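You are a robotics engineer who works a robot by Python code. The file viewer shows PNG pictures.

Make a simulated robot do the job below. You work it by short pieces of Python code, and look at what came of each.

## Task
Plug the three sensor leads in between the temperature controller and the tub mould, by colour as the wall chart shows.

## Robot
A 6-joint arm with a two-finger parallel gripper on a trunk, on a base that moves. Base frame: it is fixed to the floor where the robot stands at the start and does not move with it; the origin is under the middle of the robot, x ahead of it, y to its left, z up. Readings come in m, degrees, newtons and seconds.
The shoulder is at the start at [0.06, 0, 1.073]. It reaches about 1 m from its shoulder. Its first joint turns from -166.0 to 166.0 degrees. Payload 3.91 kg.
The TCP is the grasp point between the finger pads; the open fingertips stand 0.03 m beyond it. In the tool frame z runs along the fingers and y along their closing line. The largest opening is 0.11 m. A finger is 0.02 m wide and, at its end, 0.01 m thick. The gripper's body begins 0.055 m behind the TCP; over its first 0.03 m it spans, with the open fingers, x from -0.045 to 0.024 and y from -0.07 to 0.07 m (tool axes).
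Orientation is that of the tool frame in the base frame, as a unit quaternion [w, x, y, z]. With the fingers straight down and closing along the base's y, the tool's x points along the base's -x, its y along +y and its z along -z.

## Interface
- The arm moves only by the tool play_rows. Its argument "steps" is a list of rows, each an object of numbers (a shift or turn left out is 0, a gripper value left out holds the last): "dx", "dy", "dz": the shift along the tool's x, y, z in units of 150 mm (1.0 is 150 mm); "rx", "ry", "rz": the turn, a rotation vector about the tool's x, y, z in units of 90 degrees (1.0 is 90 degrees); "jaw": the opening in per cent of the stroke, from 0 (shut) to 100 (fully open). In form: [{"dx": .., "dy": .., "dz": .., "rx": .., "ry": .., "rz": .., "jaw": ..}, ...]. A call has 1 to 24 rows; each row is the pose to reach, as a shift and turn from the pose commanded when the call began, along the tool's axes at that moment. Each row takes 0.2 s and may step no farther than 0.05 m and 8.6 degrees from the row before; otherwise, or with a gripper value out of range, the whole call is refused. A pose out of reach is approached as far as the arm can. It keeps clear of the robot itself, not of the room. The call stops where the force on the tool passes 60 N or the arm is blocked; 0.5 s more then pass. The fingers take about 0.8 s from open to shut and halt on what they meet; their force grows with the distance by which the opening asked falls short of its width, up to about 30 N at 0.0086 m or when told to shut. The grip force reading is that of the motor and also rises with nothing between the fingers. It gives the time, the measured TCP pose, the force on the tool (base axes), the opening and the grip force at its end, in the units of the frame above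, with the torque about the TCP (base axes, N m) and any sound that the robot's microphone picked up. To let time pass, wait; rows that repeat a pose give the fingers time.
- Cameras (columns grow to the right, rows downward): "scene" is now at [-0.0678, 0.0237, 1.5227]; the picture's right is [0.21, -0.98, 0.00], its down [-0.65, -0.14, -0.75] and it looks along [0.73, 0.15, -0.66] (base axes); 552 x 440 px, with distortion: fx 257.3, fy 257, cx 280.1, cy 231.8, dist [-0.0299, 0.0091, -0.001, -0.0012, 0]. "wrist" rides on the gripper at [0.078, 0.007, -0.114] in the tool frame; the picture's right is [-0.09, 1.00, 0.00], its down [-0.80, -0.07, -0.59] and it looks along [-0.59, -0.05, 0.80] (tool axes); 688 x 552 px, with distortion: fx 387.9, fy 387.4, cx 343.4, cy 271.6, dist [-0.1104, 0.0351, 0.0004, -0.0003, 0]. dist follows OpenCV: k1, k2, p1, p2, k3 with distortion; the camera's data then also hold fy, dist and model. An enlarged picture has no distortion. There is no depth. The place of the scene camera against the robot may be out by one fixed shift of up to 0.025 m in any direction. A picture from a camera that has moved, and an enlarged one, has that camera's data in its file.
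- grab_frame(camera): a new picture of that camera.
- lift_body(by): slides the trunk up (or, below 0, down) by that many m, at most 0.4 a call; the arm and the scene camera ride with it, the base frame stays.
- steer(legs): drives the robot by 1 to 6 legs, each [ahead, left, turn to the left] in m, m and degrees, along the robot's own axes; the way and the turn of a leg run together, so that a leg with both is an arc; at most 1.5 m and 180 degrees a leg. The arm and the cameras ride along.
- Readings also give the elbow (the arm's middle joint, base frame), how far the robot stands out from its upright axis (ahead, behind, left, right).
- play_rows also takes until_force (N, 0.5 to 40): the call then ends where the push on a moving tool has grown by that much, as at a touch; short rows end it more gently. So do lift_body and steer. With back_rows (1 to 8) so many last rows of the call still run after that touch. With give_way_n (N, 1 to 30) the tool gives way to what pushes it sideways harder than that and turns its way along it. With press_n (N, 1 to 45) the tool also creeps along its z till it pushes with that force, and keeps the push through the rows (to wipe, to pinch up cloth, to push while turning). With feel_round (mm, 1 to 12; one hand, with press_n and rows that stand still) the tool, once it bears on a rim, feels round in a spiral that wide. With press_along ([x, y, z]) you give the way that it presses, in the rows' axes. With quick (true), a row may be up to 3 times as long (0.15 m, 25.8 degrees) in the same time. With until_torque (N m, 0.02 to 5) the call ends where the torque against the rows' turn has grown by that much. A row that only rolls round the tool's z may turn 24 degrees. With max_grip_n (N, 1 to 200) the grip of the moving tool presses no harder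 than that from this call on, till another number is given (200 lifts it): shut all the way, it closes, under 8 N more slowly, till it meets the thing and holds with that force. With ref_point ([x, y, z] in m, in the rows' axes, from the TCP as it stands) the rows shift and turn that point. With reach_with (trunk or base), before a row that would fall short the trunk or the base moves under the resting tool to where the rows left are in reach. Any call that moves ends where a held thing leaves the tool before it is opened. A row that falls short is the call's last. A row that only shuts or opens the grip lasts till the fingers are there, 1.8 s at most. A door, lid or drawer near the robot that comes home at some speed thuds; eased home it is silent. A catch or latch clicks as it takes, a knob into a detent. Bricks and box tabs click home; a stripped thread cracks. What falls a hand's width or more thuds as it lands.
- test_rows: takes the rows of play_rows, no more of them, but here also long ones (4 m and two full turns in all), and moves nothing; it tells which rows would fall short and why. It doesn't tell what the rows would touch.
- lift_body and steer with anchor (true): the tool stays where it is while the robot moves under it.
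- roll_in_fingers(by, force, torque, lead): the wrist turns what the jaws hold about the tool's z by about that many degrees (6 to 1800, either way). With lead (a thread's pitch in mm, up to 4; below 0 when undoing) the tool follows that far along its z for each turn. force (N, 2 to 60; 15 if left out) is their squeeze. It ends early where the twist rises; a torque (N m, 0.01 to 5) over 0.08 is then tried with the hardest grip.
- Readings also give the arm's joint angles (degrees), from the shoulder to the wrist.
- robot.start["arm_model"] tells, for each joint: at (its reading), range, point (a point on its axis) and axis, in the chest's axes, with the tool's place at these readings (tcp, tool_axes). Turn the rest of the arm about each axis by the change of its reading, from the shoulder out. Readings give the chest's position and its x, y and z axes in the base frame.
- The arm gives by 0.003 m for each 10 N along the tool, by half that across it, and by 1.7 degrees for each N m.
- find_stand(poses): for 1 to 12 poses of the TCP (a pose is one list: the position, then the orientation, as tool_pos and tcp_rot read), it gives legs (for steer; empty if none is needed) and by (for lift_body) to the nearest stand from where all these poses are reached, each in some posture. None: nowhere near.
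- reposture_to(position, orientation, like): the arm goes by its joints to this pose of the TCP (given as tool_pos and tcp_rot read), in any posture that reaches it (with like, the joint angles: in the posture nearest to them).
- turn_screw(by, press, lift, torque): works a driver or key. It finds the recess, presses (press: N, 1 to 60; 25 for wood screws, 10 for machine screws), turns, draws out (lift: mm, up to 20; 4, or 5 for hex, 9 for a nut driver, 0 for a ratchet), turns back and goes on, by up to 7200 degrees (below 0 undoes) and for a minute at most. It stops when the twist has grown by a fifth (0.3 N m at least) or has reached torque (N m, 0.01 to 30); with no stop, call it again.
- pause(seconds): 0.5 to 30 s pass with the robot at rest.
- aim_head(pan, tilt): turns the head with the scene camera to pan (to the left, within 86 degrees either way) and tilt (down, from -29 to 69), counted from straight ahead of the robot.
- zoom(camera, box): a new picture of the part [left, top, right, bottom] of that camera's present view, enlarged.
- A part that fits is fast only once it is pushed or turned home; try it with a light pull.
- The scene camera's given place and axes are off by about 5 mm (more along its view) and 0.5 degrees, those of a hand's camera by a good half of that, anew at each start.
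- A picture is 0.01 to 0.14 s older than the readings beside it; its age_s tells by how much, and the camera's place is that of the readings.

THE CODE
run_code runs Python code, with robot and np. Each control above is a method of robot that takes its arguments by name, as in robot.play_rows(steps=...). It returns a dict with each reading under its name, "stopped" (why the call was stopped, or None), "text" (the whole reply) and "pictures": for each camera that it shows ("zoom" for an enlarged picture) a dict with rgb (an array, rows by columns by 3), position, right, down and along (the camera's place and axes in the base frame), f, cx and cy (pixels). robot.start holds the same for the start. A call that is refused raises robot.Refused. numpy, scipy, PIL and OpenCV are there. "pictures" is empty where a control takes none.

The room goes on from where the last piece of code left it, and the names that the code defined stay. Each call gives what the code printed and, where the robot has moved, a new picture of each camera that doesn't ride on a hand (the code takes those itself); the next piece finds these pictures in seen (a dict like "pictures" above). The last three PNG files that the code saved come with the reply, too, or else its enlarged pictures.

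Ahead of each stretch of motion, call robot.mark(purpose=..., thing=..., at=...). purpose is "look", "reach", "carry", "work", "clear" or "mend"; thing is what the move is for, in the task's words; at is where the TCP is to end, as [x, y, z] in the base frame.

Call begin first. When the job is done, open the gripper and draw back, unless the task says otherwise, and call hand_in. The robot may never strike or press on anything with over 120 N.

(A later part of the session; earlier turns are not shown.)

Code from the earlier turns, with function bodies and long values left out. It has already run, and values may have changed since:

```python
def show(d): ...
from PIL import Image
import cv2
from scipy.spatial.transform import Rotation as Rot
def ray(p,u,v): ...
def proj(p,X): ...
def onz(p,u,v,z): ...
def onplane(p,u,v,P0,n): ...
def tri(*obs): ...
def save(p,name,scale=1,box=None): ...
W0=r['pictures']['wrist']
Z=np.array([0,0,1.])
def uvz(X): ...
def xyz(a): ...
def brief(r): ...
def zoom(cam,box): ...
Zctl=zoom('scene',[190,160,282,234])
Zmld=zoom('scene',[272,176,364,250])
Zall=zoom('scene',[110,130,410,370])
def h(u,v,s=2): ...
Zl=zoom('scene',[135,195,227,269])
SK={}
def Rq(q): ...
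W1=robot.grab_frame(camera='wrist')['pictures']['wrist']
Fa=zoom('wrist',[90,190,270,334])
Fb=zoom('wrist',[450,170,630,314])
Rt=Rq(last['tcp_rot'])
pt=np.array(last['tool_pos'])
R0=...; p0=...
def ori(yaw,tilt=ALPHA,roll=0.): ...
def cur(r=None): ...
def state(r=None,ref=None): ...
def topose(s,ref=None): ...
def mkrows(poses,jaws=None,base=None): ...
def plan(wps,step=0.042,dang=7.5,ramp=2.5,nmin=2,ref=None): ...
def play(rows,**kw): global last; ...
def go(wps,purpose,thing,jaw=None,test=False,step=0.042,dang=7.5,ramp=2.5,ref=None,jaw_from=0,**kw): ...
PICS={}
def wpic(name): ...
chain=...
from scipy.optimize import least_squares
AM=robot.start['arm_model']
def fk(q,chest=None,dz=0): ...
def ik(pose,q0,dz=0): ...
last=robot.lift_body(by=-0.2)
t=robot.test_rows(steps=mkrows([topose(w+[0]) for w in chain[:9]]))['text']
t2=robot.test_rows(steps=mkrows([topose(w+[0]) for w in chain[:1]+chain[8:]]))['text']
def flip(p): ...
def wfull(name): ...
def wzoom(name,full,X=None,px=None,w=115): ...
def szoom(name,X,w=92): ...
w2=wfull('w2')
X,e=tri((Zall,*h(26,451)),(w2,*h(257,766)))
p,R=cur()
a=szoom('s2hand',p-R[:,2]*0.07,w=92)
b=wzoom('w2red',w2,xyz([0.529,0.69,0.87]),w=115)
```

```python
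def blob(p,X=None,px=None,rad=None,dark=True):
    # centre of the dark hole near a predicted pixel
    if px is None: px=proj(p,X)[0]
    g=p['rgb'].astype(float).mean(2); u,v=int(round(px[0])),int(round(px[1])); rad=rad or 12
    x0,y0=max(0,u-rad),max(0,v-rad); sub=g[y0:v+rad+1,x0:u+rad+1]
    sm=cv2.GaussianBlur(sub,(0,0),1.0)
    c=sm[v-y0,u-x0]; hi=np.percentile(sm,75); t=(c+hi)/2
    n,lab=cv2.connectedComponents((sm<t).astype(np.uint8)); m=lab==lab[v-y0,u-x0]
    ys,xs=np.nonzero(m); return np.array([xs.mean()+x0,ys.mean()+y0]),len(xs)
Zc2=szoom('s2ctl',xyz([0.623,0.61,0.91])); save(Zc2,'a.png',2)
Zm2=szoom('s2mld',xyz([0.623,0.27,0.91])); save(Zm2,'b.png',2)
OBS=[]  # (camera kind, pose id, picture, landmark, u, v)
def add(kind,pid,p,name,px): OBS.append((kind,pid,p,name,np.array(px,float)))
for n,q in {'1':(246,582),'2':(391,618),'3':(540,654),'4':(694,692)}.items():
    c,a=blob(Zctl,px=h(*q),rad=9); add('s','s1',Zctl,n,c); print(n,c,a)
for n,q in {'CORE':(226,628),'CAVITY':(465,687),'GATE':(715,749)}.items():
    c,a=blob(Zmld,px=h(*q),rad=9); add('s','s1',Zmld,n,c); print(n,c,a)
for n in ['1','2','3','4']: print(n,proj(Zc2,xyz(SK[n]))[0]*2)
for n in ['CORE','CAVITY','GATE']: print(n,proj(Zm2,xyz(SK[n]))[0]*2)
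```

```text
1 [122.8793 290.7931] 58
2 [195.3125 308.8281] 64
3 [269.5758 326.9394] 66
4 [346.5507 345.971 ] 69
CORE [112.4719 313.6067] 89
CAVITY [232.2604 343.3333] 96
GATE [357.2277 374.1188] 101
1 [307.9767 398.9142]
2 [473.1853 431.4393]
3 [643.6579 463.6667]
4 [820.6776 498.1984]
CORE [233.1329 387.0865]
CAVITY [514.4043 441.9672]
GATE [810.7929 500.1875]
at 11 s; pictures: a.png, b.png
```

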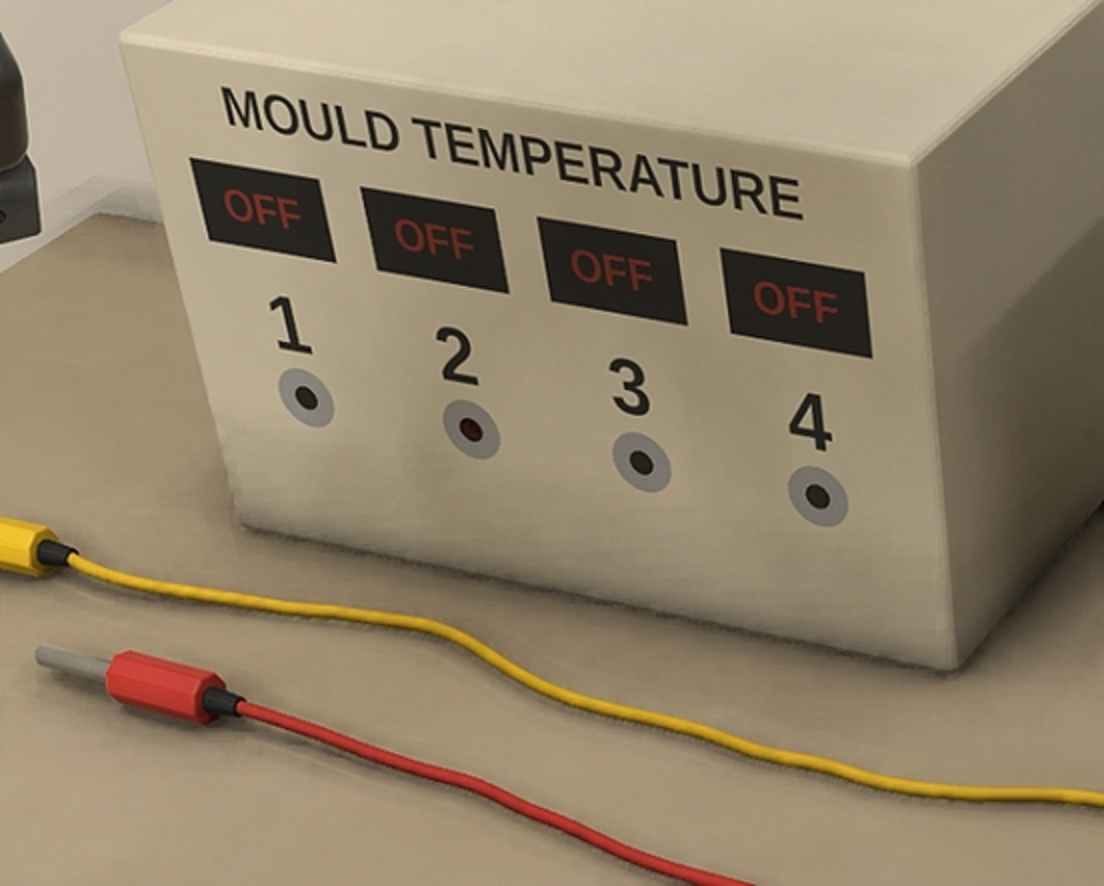

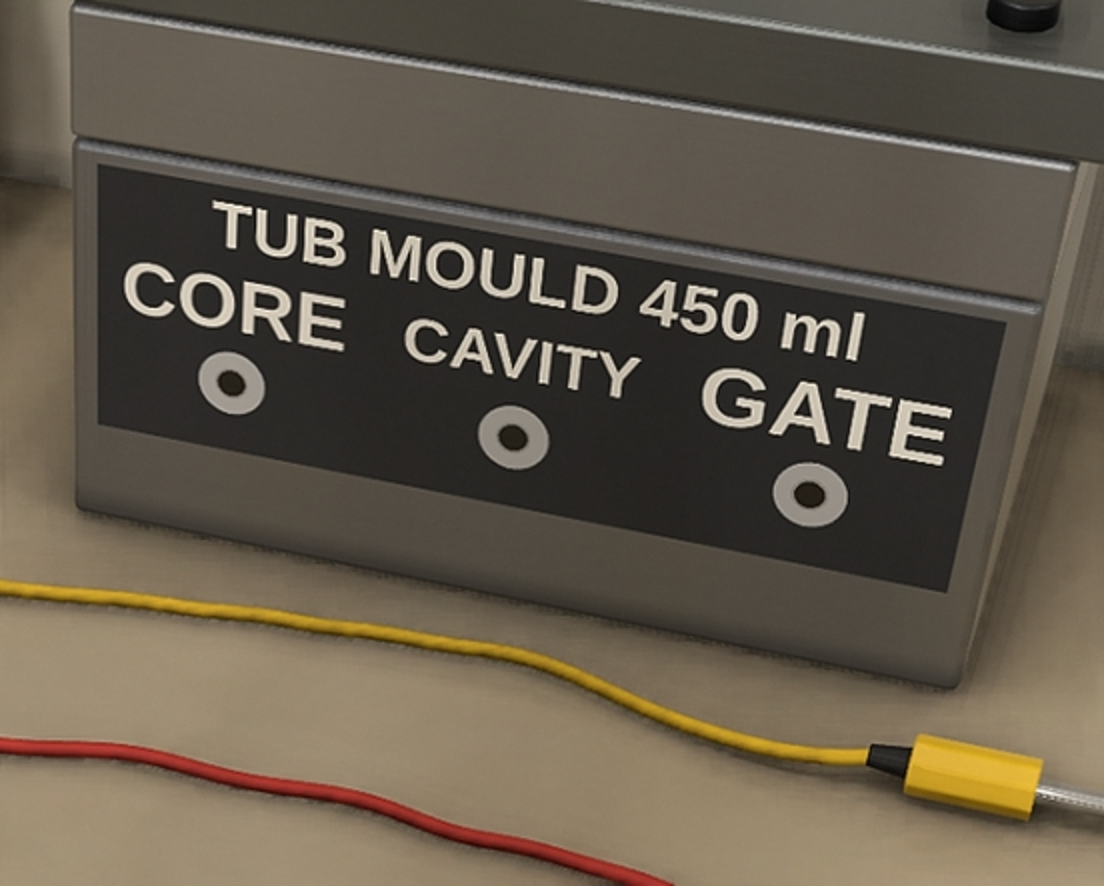

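```python
for n,q in {'1':(306,397),'2':(471,429),'3':(641,461),'4':(818,496)}.items():
    c,a=blob(Zc2,px=h(*q),rad=10); add('s','s2',Zc2,n,c)
for n,q in {'CORE':(231,382),'CAVITY':(513,437),'GATE':(809,494)}.items():
    c,a=blob(Zm2,px=h(*q),rad=11); add('s','s2',Zm2,n,c)
for n,q in {'1':(1037,635),'2':(1163,684),'3':(1321,746)}.items():
    z=wzoom('w2_'+n,w2,px=h(*q)); o,d=ray(w2,*h(*q)); c,a=blob(z,X=o+d*0.3,rad=45); add('w','w2',z,n,c); print(n,c,a,proj(z,o+d*.3))
add('s','s1',Zl,'rLboot',h(855,454)); add('s','s2',Zc2,'rLboot',h(240,708)); add('w','w2',PICS['w2red'],'rLboot',h(860,700,1.5))
add('s','s1',Zl,'yLboot',h(701,294)); add('s','s2',Zc2,'yLboot',h(73,558)); add('w','w2',w2,'yLboot',h(860,693))
add('s','s1',Zl,'bLboot',h(298,696)); add('w','w2',w2,'bLboot',h(478,907))
add('s','s1',Zall,'FL',h(26,451)); add('w','w2',w2,'FL',h(257,766))
add('s','s1',Zctl,'cBL',h(186,671)); add('s','s2',Zc2,'cBL',h(240,523)); add('w','w2',w2,'cBL',h(961,693))
add('s','s1',Zctl,'d1TL',h(151,397)); add('s','s2',Zc2,'d1TL',h(190,157)); add('w','w2',w2,'d1TL',h(1012,478))
add('s','s1',Zctl,'d2BR',h(429,521)); add('s','s2',Zc2,'d2BR',h(509,294)); add('w','w2',w2,'d2BR',h(1251,602))
add('s','s2',PICS['s2hand'],'scr1',h(778,445)); add('w','w2',w2,'scr1',h(1151,383))
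add('s','s2',PICS['s2hand'],'scr2',h(674,470)); add('w','w2',w2,'scr2',h(961,392))
add('s','s2',PICS['s2hand'],'rail',h(826,460)); add('w','w2',w2,'rail',h(1187,434))
# fingertip corners, in the tool frame (camera-in-tool as reported, averaged)
CT=[]
def camtool(p):
    t,R=p['tool']; return R.T@(p['position']-t),np.stack([R.T@p['right'],R.T@p['down'],R.T@p['along']],1)
print(camtool(w2))
Fa['tool']=Fb['tool']=(pt,Rt)
FING=[(Fa,h(697,135,1.5),[0.01,-0.0549,0.03]),(Fa,h(765,347,1.5),[-0.01,-0.0549,0.03]),(Fb,h(151,133,1.5),[0.01,0.0549,0.03]),(Fb,h(124,354,1.5),[-0.01,0.0549,0.03])]
def adj(p,kind,par,pp=None):
    q=dict(p); C=np.stack([p['right'],p['down'],p['along']],1)
    if kind=='w':
        sg=1 if (p['tool'][1].T@p['right'])[1]>0 else -1
        B=C*np.array([sg,sg,1]); dt,dr=par[0:3],par[3:6]
    else: B=C; dt,dr=par[6:9],par[9:12]
    pos=p['position']+B@dt; C=Rot.from_rotvec(B@dr).as_matrix()@C
    if pp is not None: pos=pos+pp[:3]; C=Rot.from_rotvec(pp[3:]).as_matrix()@C
    q['position']=pos; q['right'],q['down'],q['along']=C.T; return q
def bundle(verbose=True):
    global PAR,LM,PP
    names=sorted({o[3] for o in OBS}); pids=sorted({o[1] for o in OBS})
    X0=[]
    for n in names:
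        ob=[(o[2],*o[4]) for o in OBS if o[3]==n]
        X0.append(LM[n] if 'LM' in globals() and n in LM else tri(*ob)[0])
    x0=np.r_[np.zeros(12),np.zeros(6*len(pids)),np.ravel(X0)]
    def f(x,det=False):
        par=x[:12]; pp=x[12:12+6*len(pids)].reshape(-1,6); L=dict(zip(names,x[12+6*len(pids):].reshape(-1,3)))
        res=[par[:3]/0.003,par[3:6]/np.radians(0.3),par[6:9]/0.015,par[9:12]/np.radians(0.5),(pp[:,:3]/0.0004).ravel(),(pp[:,3:]/np.radians(0.06)).ravel()]
        cache={}
        for k,pid,p,n,px in OBS:
            key=id(p)
            if key not in cache: cache[key]=adj(p,k,par,pp[pids.index(pid)])
            e=proj(cache[key],L[n])[0]-px
            sg=0.5 if n in SOCK else 1.0
            res.append(e/sg)
            if det and np.abs(e).max()>1.5: print('  res',pid,n,e)
        for p,px,Xt in FING:
            t,R=p['tool']; res.append((proj(adj(p,'w',par),t+R@np.array(Xt))[0]-px)/6.)
        zs=np.array([L[n][2] for n in SOCK]); res.append((zs-zs.mean())/0.0003)
        c=[L[n] for n in '1234']; res.append((c[0]-2*c[1]+c[2])/0.0001); res.append((c[1]-2*c[2]+c[3])/0.0001); res.append((L['CORE']-2*L['CAVITY']+L['GATE'])/0.0001)
        return np.concatenate(res)
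    s=least_squares(f,x0,x_scale=0.001); x=s.x
    PAR=x[:12]; PP=dict(zip(pids,x[12:12+6*len(pids)].reshape(-1,6))); LM=dict(zip(names,x[12+6*len(pids):].reshape(-1,3)))
    sd=np.sqrt(np.diag(np.linalg.pinv(s.jac.T@s.jac)))
    print('cost',s.cost,len(s.fun),'wrist',PAR[:3]*1000,np.degrees(PAR[3:6]),'sd',sd[:3]*1000,'scene',PAR[6:9]*1000,np.degrees(PAR[9:]))
    if verbose:
        f(x,True)
        for i,n in enumerate(names): print(n,uvz(LM[n]),(sd[12+6*len(pids)+3*i:][:3]*1000).round(1))
SOCK=['1','2','3','4','CORE','CAVITY','GATE']
bundle()
p,R=cur()
for n in ['scr1','scr2','rail']: print(n,R.T@(LM[n]-p))
```

```text
1 [330.9637 265.7431] 1569 [[334.0996 268.5584]]
2 [331.544  265.2411] 2090 [[333.5471 267.1304]]
3 [517.0664 269.8027] 3041 [[519.5006 272.9418]]
(array([ 0.0778,  0.0078, -0.1134]), array([[ 0.0855,  0.8003, -0.5935],
       [-0.9964,  0.0689, -0.0507],
       [ 0.0003,  0.5956,  0.8033]]))
cost 4.1673054854185985 138 wrist [0.0682 0.153  1.1627] [ 0.2237 -0.0545  0.1186] sd [0.8449 0.5957 0.965 ] scene [ 8.3726 10.0914 12.5274] [ 0.1494 -0.2063  0.1229]
1 [0.6246 0.6851 0.9002] [2.3 1.1 1.6]
2 [0.6243 0.6303 0.9002] [2.2 1.1 1.6]
3 [0.624  0.5755 0.9002] [2.1 1.2 1.6]
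4 [0.6236 0.5207 0.9002] [2.  1.3 1.6]
CAVITY [0.622  0.2741 0.9002] [2.5 2.4 1.6]
CORE [0.6225 0.3488 0.9002] [2.4 2.  1.6]
FL [0.3387 0.9094 0.845 ] [2.9 4.4 3.6]
GATE [0.6216 0.1994 0.9002] [2.8 2.8 1.6]
bLboot [0.3842 0.7483 0.8582] [2.2 2.1 2.9]
cBL [0.6213 0.7166 0.8561] [4.2 1.7 2.9]
d1TL [0.6256 0.7064 0.9671] [3.4 1.4 1.8]
d2BR [0.623  0.6082 0.9447] [2.6 1.1 1.6]
rLboot [0.5322 0.6546 0.8576] [2.1 1.  2. ]
rail [0.4274 0.5782 1.0474] [2.8 0.8 1. ]
scr1 [0.4169 0.5793 1.0546] [3.  0.8 0.9]
scr2 [0.4009 0.5919 1.0542] [4.3 1.2 1.2]
yLboot [0.5831 0.7475 0.8583] [4.6 2.  3.2]
scr1 [ 0.0206 -0.0456 -0.061 ]
scr2 [ 0.0196 -0.0253 -0.0599]
rail [ 0.0199 -0.055  -0.0522]
at 11 s; pictures: 045_zoom.png, 046_zoom.png, 047_zoom.png
```

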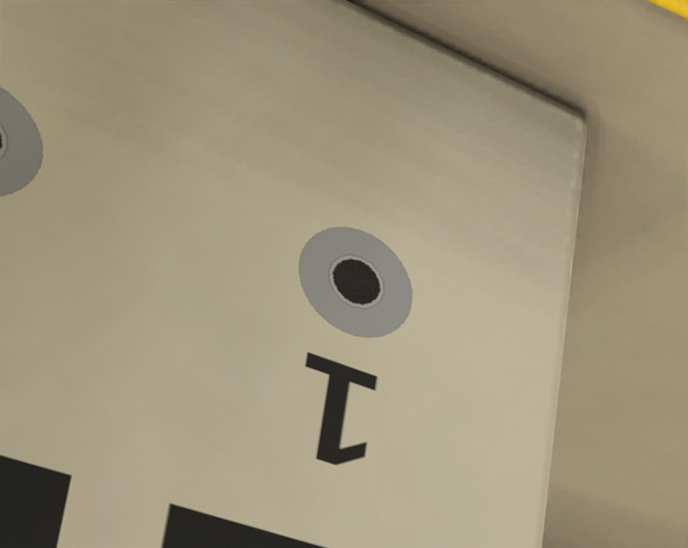

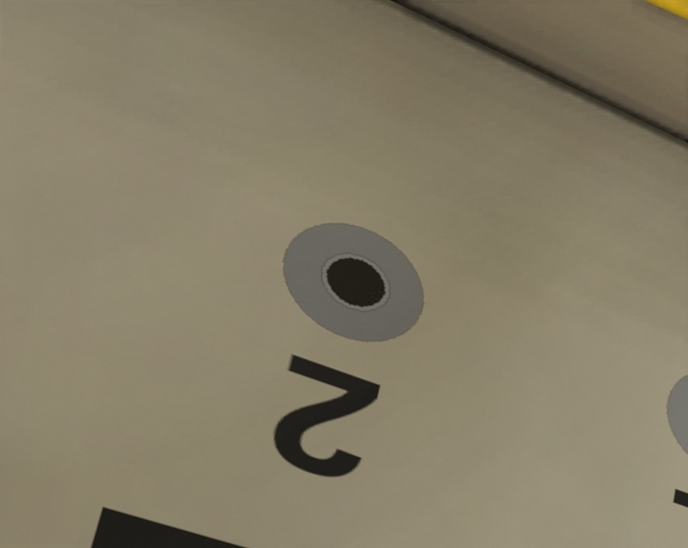

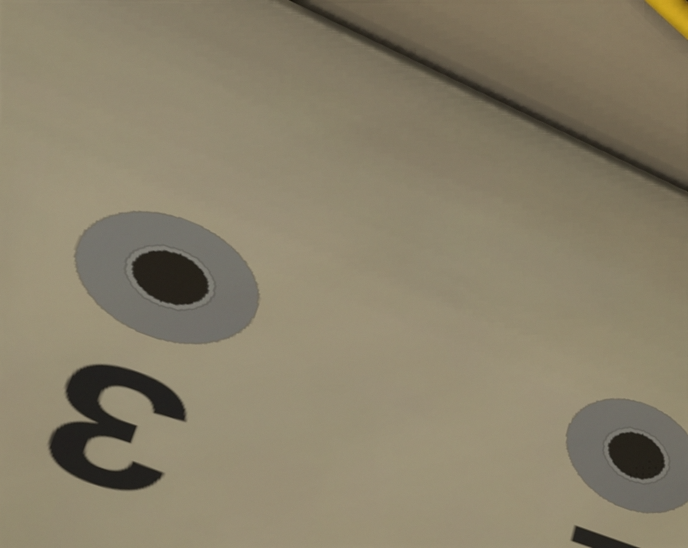

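```python
def A(p,kind='w',pid=None): return adj(p,kind,PAR,PP.get(pid))
def plugmodel(c,d,w=0.016,L=0.030,pin=0.029,rp=0.003,roll=0.):
    # c: centre of the handle's front face, d: axis; returns polylines
    d=d/np.linalg.norm(d); s=np.cross(Z,d); s/=np.linalg.norm(s); u=np.cross(d,s)
    an=np.radians(22.5+roll+45*np.arange(9)); ring=(np.cos(an)[:,None]*s+np.sin(an)[:,None]*u)*w/2/np.cos(np.radians(22.5))
    out=[c+ring,c-d*L+ring]+[np.array([c+r,c-d*L+r]) for r in ring[:8]]
    an=np.linspace(0,2*np.pi,25); cr=(np.cos(an)[:,None]*s+np.sin(an)[:,None]*u)
    out+=[c+d*(pin-0.002)+cr*rp,np.array([c-d*(L+0.01),c+d*pin]),c-d*(L+0.01)+cr*0.003]
    return out
def draw(p,lines,name,scale=1.5,col=(0,255,255),pts=None):
    im=cv2.resize(p['rgb'],None,fx=scale,fy=scale,interpolation=cv2.INTER_CUBIC)
    for l in lines:
        q=(proj(p,l)+.5)*scale-.5
        cv2.polylines(im,[(q*16).round().astype(np.int32)],False,col,1,cv2.LINE_AA,4)
    if pts is not None:
        for q in (proj(p,pts)+.5)*scale-.5: cv2.drawMarker(im,(int(round(q[0])),int(round(q[1]))),(255,0,255),cv2.MARKER_CROSS,14,1)
    Image.fromarray(im).save(name)
b=A(PICS['w2red'],'w','w2')
for zt in (0.866,):
    q=[uvz(onz(b,*h(*k,1.5),zt)) for k in [(455,432),(497,387),(714,613),(755,568)]]; print(np.array(q))
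fr=(q[0]+q[1])/2; re=(q[2]+q[3])/2; d=fr-re; print(fr,re,np.linalg.norm(d),np.degrees(np.arctan2(d[1],d[0])))
draw(b,plugmodel(xyz([fr[0],fr[1],0.858]),xyz(d)),'a.png')
yaw=np.degrees(np.arctan2(d[1],d[0])); g=fr-d/np.linalg.norm(d)*0.018
go([[g[0]-0.03,g[1]-0.008,0.935,yaw-6,34.5],[g[0],g[1],0.885,yaw,35]],'reach','red lead, left plug',jaw=30,step=0.03,dang=6)
w3=wfull('w3'); save(w3,'b.png',2)
z=wzoom('w3red',w3,xyz([fr[0],fr[1],0.858]),w=130); draw(A(z),plugmodel(xyz([fr[0],fr[1],0.858]),xyz(d)),'c.png')
```

```text
[[0.525  0.6923 0.866 ]
 [0.5326 0.6936 0.866 ]
 [0.5236 0.6638 0.866 ]
 [0.5306 0.6646 0.866 ]]
[0.5288 0.6929 0.866 ] [0.5271 0.6642 0.866 ] 0.02879569714144701 86.53462036283462
{'time_s': 13.6, 'tool_pos': [0.7401, 0.4144, 0.909], 'tcp_rot': [0.252, -0.506, 0.809, 0.16], 'force': [0.1, -0.6, -0.3], 'ft_torque': [-0.02, -0.03, 0.01], 'opening': 0.0336, 'finger_force': 0.0, 'joint angles': [6.9, 39.4, 0.0, 63.1, 31.5, 58.1, -63.1], 'stopped': None}
  >> ["joints allow a turn about the tool's z of: [230.0, -110.0]"]
  state [ 0.5281  0.6756  0.8851 86.4181 34.7416  0.221 ] F(uvz) [ 0.3202 -0.5172 -0.3   ]
at 14 s; pictures: scene, a.png, b.png, c.png
```

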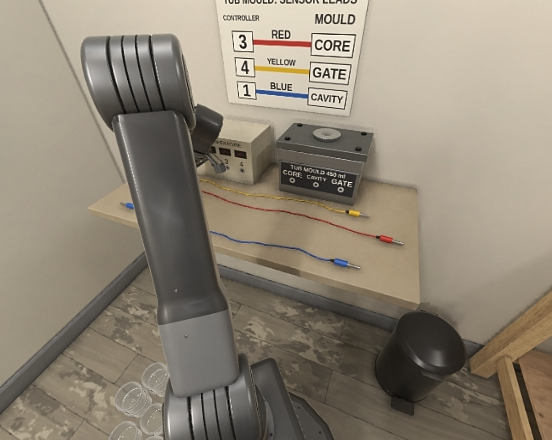

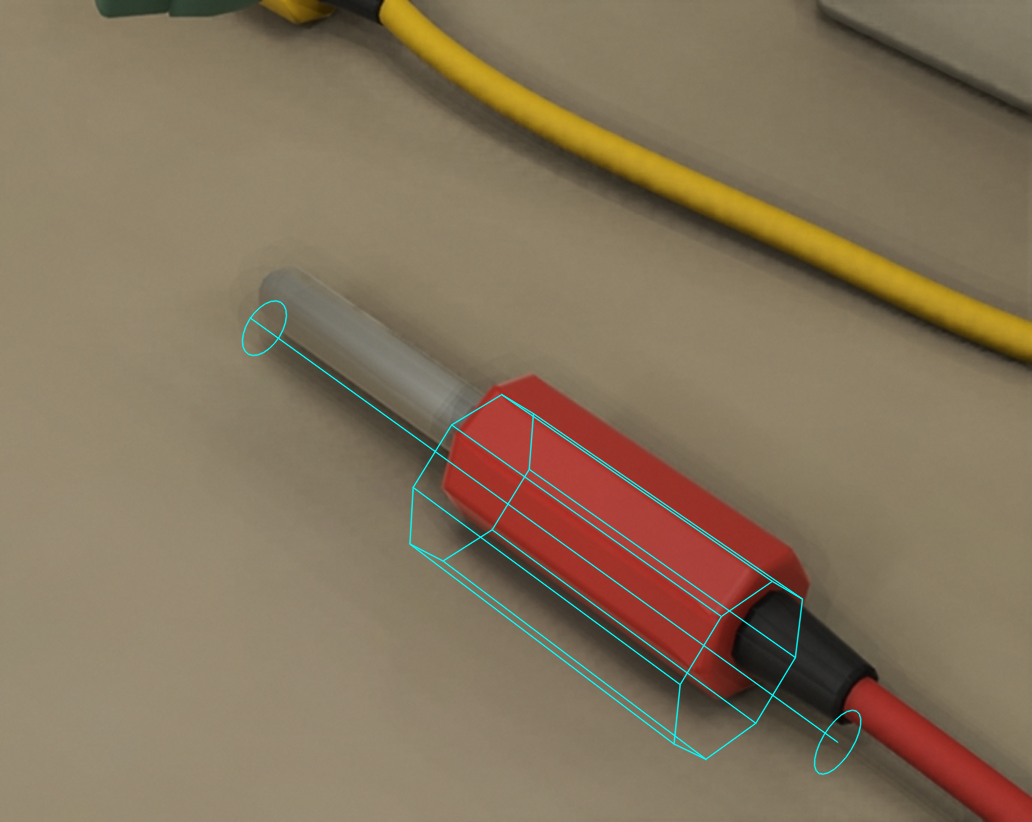

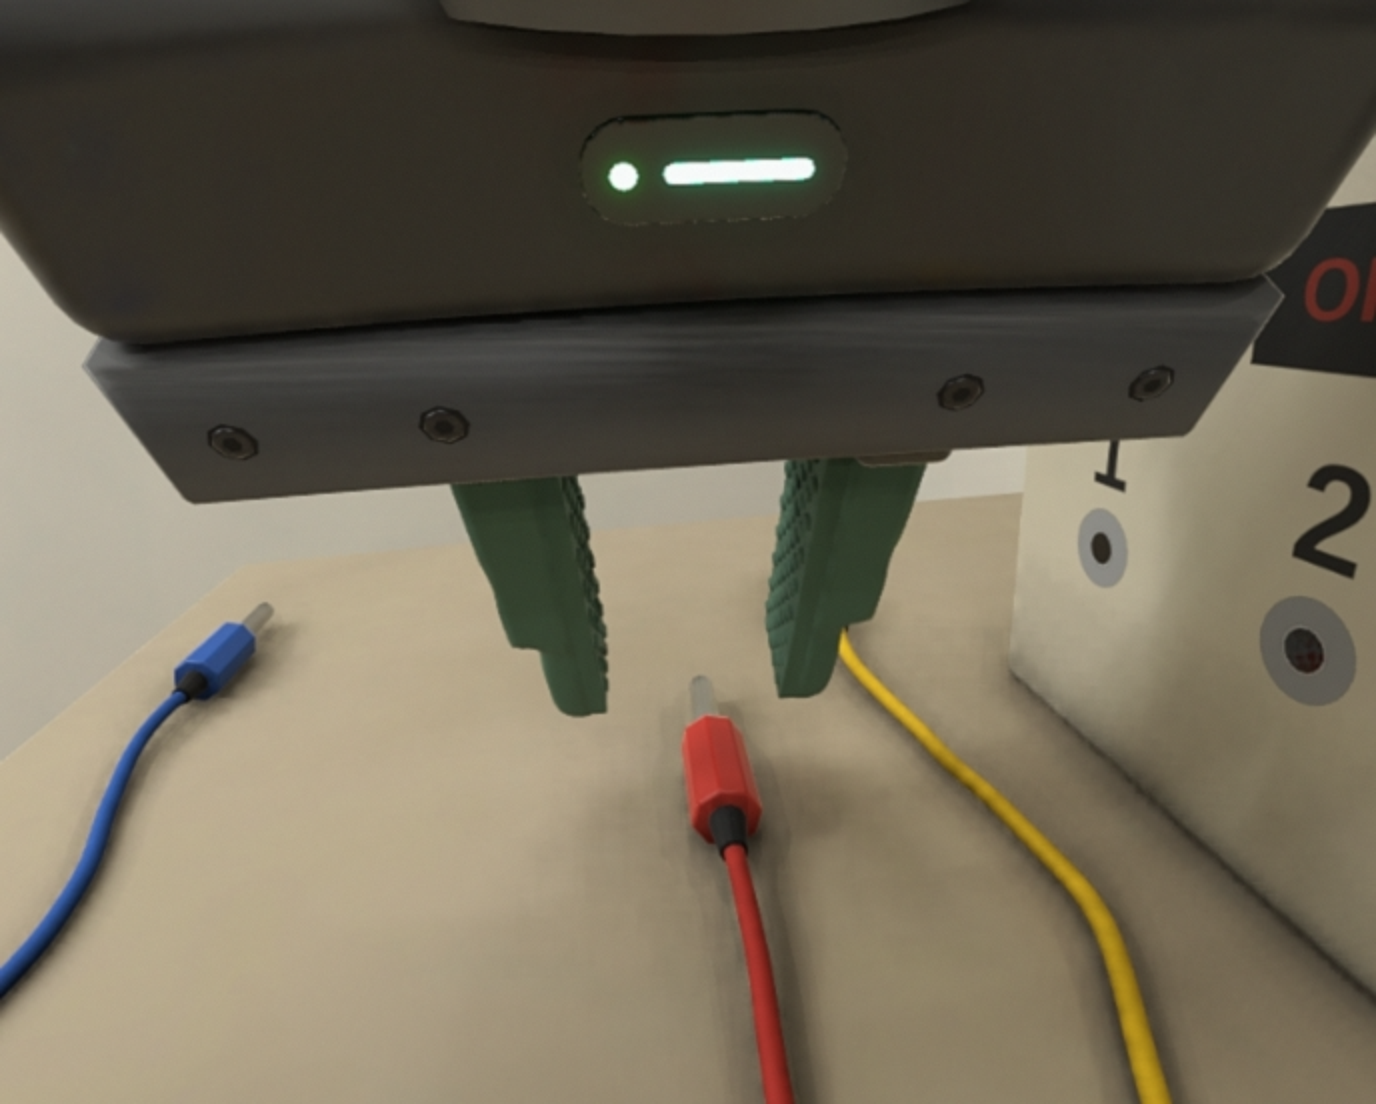

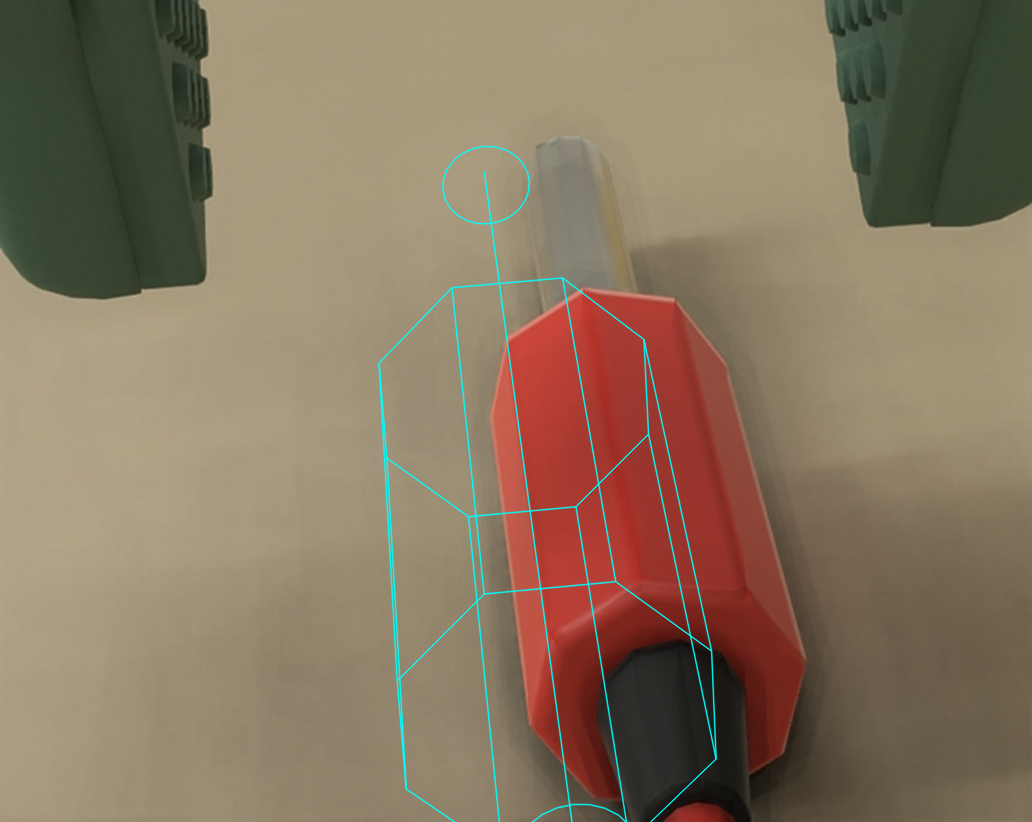

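```python
for n,q in {'1':(1101,548),'2':(1303,650)}.items():
    z=wzoom('w3_'+n,w3,px=h(*q)); o,d_=ray(w3,*h(*q)); c,a=blob(z,X=o+d_*0.3,rad=80); add('w','w3',z,n,c); print(n,c,a,proj(z,o+d_*.3))
    if n=='2': draw(z,[],'b.png',1.5,pts=[ray(z,*c)[0]+ray(z,*c)[1]*.2])
a2,a3=PICS['w2red'],PICS['w3red']
F3=[(492,416),(508,340),(583,288),(676,298),(727,365)]; F2=[(443,487),(455,432),(497,387),(533,375)]
R3=[(530,722),(552,637),(640,580),(748,590),(806,657)]; R2=[(699,671),(714,613),(755,568),(793,548),(809,587)]
for k in (0,2,3): add('w','w3',a3,'rf%d'%k,h(*F3[k],1.5)); add('w','w2',a2,'rf%d'%k,h(*F2[k],1.5))
add('w','w3',w3,'rLboot',h(735,849)); add('w','w3',w3,'bLboot',h(181,695)); add('w','w3',w3,'FL',h(240,567))
bundle()
def fitplug(obs,x0,fix=None):
    # obs: (picture, ring 0=front/1=rear, k, pixel); x: u,v,z,yaw,pitch,roll,w,L
    def pts(x,ring,k):
        y,pi=np.radians(x[3]),np.radians(x[4]); d=xyz([np.cos(y)*np.cos(pi),np.sin(y)*np.cos(pi),np.sin(pi)])
        s=np.cross(Z,d); s/=np.linalg.norm(s); u=np.cross(d,s); an=np.radians(22.5+x[5]+45*k)
        return xyz(x[:3])-d*x[7]*ring+(np.cos(an)*s+np.sin(an)*u)*x[6]/2/np.cos(np.radians(22.5)),d
    def f(x):
        r=[proj(p,pts(x,ring,k)[0])[0]-px for p,ring,k,px in obs]
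        for i,(v,sg) in (fix or {}).items(): r.append([(x[i]-v)/sg])
        return np.concatenate(r)
    s=least_squares(f,x0,x_scale=[.001,.001,.001,1,1,1,.001,.001]); print('fit',s.x,'rms',np.sqrt(np.mean(s.fun**2)))
    return s.x,pts(s.x,0,0)[1]
b2,b3=A(a2,'w','w2'),A(a3,'w','w3')
ob=[(b3,0,k,h(*q,1.5)) for k,q in enumerate(F3)]+[(b3,1,k,h(*q,1.5)) for k,q in enumerate(R3)]+[(b2,0,k,h(*q,1.5)) for k,q in enumerate(F2)]+[(b2,1,k,h(*q,1.5)) for k,q in enumerate(R2)]
x,d=fitplug(ob,[0.533,0.693,0.858,87,0,-30,0.015,0.03])
draw(b3,plugmodel(xyz(x[:3]),d,x[6],x[7],roll=x[5]),'c.png'); draw(b2,plugmodel(xyz(x[:3]),d,x[6],x[7],roll=x[5]),'a.png')
```

```text
1 [332.1022 270.8496] 4276 [[333.9706 273.5138]]
2 [466.2029 268.5463] 11225 [[465.897 269.769]]
cost 8.715760257687668 166 wrist [-0.4637  0.6244  1.1342] [0.3863 0.1329 0.1705] sd [0.6952 0.4808 0.9022] scene [11.2353  8.4464 10.0111] [-0.0026 -0.338   0.0437]
  res w3 rLboot [-0.626   1.5128]
1 [0.6255 0.6865 0.8984] [0.9 0.9 0.8]
2 [0.6254 0.6315 0.8984] [1.  0.8 0.8]
3 [0.6253 0.5764 0.8984] [1.1 0.9 0.8]
4 [0.6252 0.5213 0.8984] [1.2 0.9 0.8]
CAVITY [0.6244 0.2734 0.8984] [2.1 1.5 0.8]
CORE [0.6246 0.3485 0.8984] [1.8 1.3 0.8]
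FL [0.3368 0.9073 0.8464] [1.3 2.1 1.5]
GATE [0.6241 0.1983 0.8984] [2.4 1.7 0.8]
bLboot [0.3843 0.7505 0.8557] [0.8 1.  1. ]
cBL [0.6222 0.7183 0.8539] [3.6 1.4 2.4]
d1TL [0.6267 0.708  0.9657] [2.8 1.2 1.4]
d2BR [0.6243 0.6092 0.9432] [1.9 0.9 1.2]
rLboot [0.5329 0.6558 0.8557] [0.8 0.7 0.8]
rail [0.4279 0.5784 1.0472] [2.3 0.7 0.9]
rf0 [0.5276 0.6962 0.8548] [0.7 0.7 0.7]
rf2 [0.5336 0.6954 0.8636] [0.7 0.7 0.7]
rf3 [0.5393 0.6955 0.8619] [0.7 0.7 0.7]
scr1 [0.4173 0.5795 1.0545] [2.5 0.7 0.8]
scr2 [0.401  0.5919 1.0543] [3.7 1.  1.1]
yLboot [0.5836 0.7492 0.8564] [4.1 1.8 2.8]
fit [  0.5349   0.6957   0.8559  86.8877   0.0713 -30.9503   0.0137   0.0292] rms 1.5618564903672492
at 14 s; pictures: b.png, c.png, a.png
```

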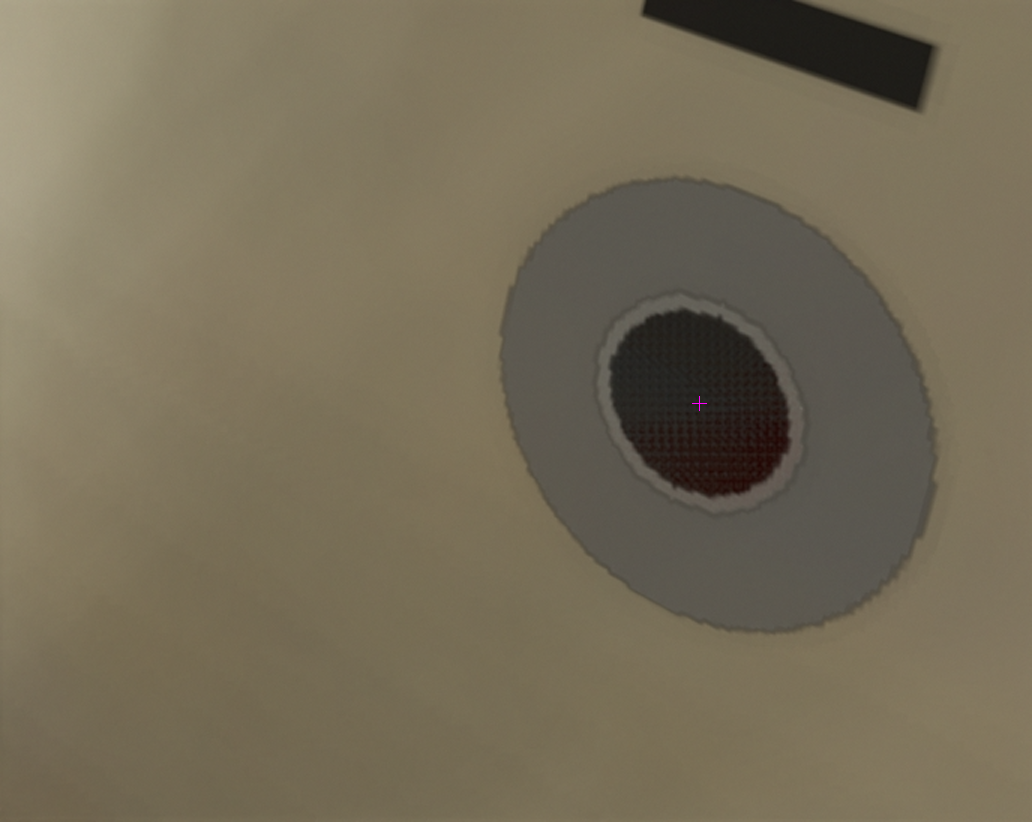

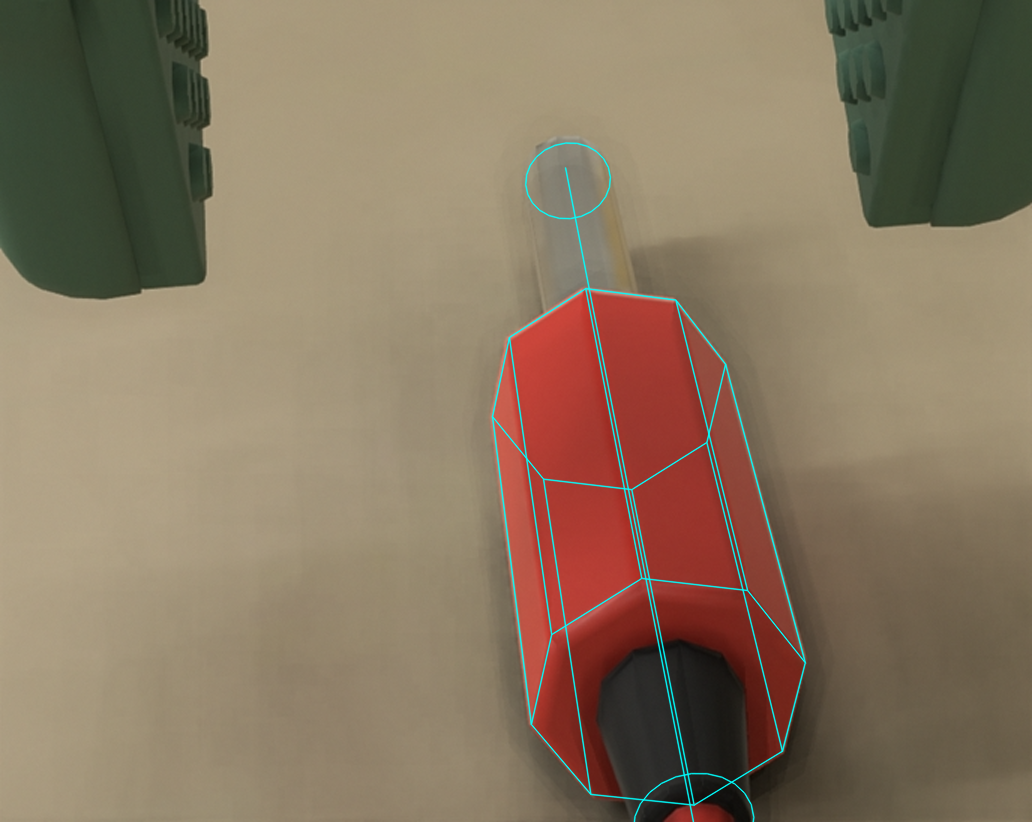

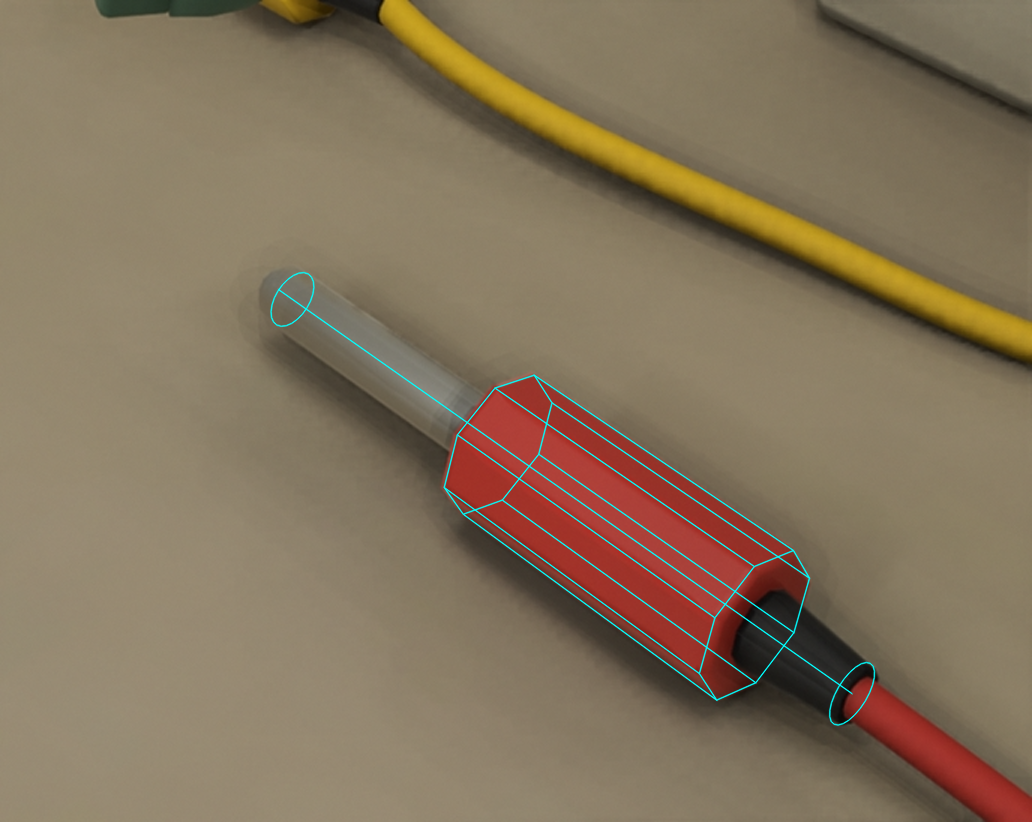

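```python
print(PP)
PAIRS=[]
def notepair(p):
    t,R=p['tool']; C=np.stack([p['right'],p['down'],p['along']],1); sg=1 if (R.T@p['right'])[1]>0 else -1
    C=C*np.array([sg,sg,1]); PAIRS.append((R.T@(p['position']-t),R.T@C))
W0['tool']=(p0,R0); W1['tool']=(pt,Rt)
for p in (W0,W1,w2,w3): notepair(p)
for a,b in PAIRS: print(a,np.degrees(Rot.from_matrix(PAIRS[0][1].T@b).as_rotvec()))
g=x[:3]-uvz(d)*0.018
S=plan([[g[0],g[1],0.870,x[3],35],[g[0],g[1],0.8562,x[3],35]],step=0.009,ramp=1.5)
poses=[topose(s) for s in S]
robot.mark(purpose='reach',thing='red lead, left plug',at=[float(v) for v in poses[-1][0]])
play(mkrows(poses,[30]*(len(S)-2)+[26,24]))
w4=wfull('w4'); notepair(w4); z=wzoom('w4red',w4,xyz(x[:3]),w=150); draw(A(z),plugmodel(xyz(x[:3]),d,x[6],x[7],roll=x[5]),'a.png')
if abs(last['force'][2])<5:
    play([{'jaw':0}])
    w5=wfull('w5'); z=wzoom('w5red',w5,xyz(x[:3]),w=150); draw(A(z),plugmodel(xyz(x[:3]),d,x[6],x[7],roll=x[5]),'b.png')
```

```text
{'s1': array([-0.    , -0.    ,  0.0001, -0.0003, -0.0002,  0.0002]), 's2': array([ 0.    ,  0.    , -0.0001,  0.0004,  0.0002, -0.0001]), 'w2': array([ 0.0001,  0.0002, -0.0001,  0.0004,  0.0004,  0.0002]), 'w3': array([-0.0001, -0.0002,  0.0002, -0.0003, -0.0003, -0.0001])}
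[ 0.0785  0.0062 -0.1131] [-0. -0.  0.]
[ 0.0783  0.007  -0.1139] [ 0.1399 -0.0588 -0.0854]
[ 0.0778  0.0078 -0.1134] [-0.0203  0.0374 -0.2481]
[ 0.0781  0.0063 -0.113 ] [ 0.0619 -0.0244 -0.1413]
{'time_s': 14.8, 'tool_pos': [0.7461, 0.4152, 0.8805], 'tcp_rot': [0.256, -0.509, 0.805, 0.163], 'force': [0.1, 0.7, 0.3], 'ft_torque': [-0.01, 0.02, -0.05], 'opening': 0.0262, 'finger_force': 0.0, 'joint angles': [7.3, 41.9, 0.0, 63.6, 33.4, 55.7, -66.3], 'stopped': None}
  >> ["joints allow a turn about the tool's z of: [230.0, -100.0]"]
  state [ 0.5333  0.6788  0.8567 86.9435 35.3487  0.1045] F(uvz) [-0.1731  0.6856  0.3   ]
{'time_s': 15.6, 'tool_pos': [0.746, 0.4152, 0.8804], 'tcp_rot': [0.253, -0.51, 0.806, 0.159], 'force': [1.2, 0.6, -0.2], 'ft_torque': [0.0, -0.01, 0.0], 'opening': 0.0138, 'finger_force': 30.0, 'joint angles': [7.1, 41.9, 0.0, 63.6, 32.7, 55.7, -65.8], 'stopped': None}
  >> ['mean force: [0.06, -0.02, 0.35]', "joints allow a turn about the tool's z of: [230.0, -100.0]"]
  state [ 0.5333  0.6786  0.8565 86.916  34.7902 -0.1005] F(uvz) [ 0.8826  1.0105 -0.2   ]
at 16 s; pictures: scene, a.png, b.png
```

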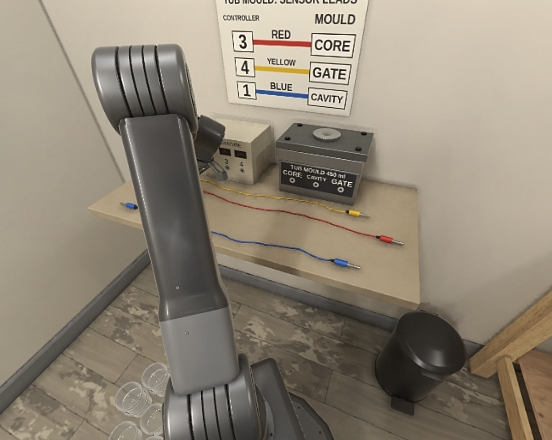

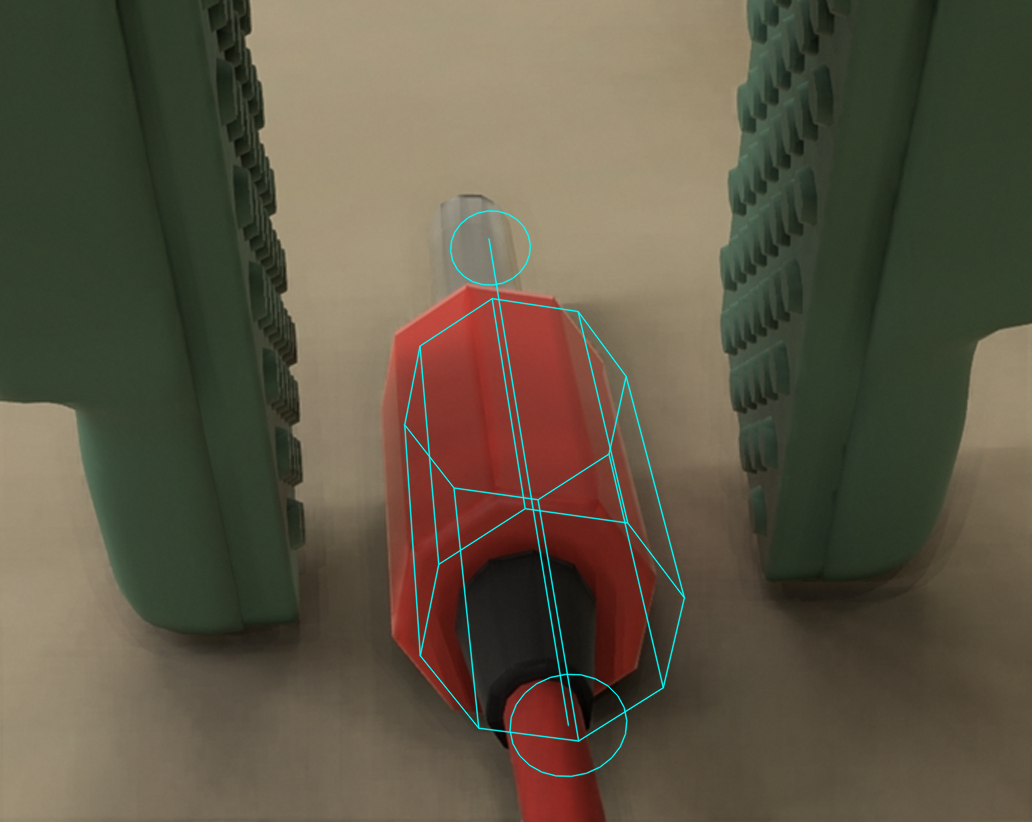

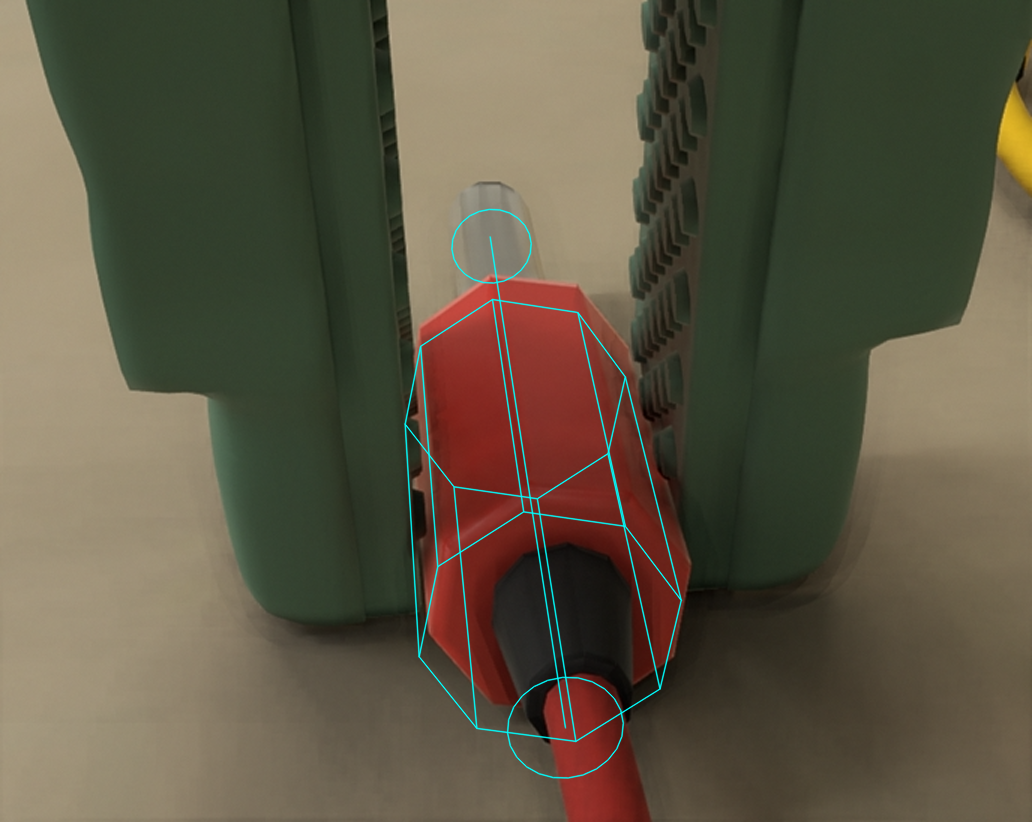

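```python
notepair(w5)
for p in (w4,w5): print(p['position'],p['right'],p['down'],p['along'],p['age_s'])
for a,b in PAIRS: print(a,np.degrees(Rot.from_matrix(PAIRS[0][1].T@b).as_rotvec()))
def sockobs(pid,full,names,w=115):
    out={}
    for n in names:
        px=proj(A(full),LM[n])[0]
        if not(15<px[0]<673 and 15<px[1]<537): continue
        z=wzoom(pid+'_'+n,full,px=px,w=w); pr=proj(A(z),LM[n])[0]
        dist=(LM[n]-z['position'])@z['along']; rad=int(0.007/dist*z['f'])
        c,a=blob(z,px=pr,rad=rad); print(pid,n,'pred',pr,'got',c,'area',a,'mm',(c-pr)/z['f']*dist*1000); out[n]=(z,c)
    return out
o=sockobs('w5',w5,['1','2'])
for n,(z,c) in o.items(): add('w','w5',z,n,c)
save(w5,'a.png',2)
```

```text
[0.6851 0.3022 0.9286] [ 0.8691 -0.4917 -0.0529] [-0.1987 -0.2494 -0.9478] [ 0.4528  0.8343 -0.3145] 0.025
[0.6852 0.3017 0.9302] [ 0.8685 -0.4932 -0.0479] [-0.1986 -0.2578 -0.9456] [ 0.4541  0.8308 -0.3218] 0.023
[ 0.0785  0.0062 -0.1131] [-0. -0.  0.]
[ 0.0783  0.007  -0.1139] [ 0.1399 -0.0588 -0.0854]
[ 0.0778  0.0078 -0.1134] [-0.0203  0.0374 -0.2481]
[ 0.0781  0.0063 -0.113 ] [ 0.0619 -0.0244 -0.1413]
[ 0.0768  0.0068 -0.1134] [ 0.1265 -0.0755 -0.1289]
[ 0.0772  0.0062 -0.1143] [ 0.0215 -0.1269 -0.1532]
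w5 1 pred [333.666  279.1942] got [331.8555 241.0546] area 19497 mm [-0.1385 -2.9171]
w5 2 pred [548.6096 274.4673] got [532.5795 246.7749] area 14924 mm [-0.8664 -1.4968]
at 16 s; pictures: a.png
```

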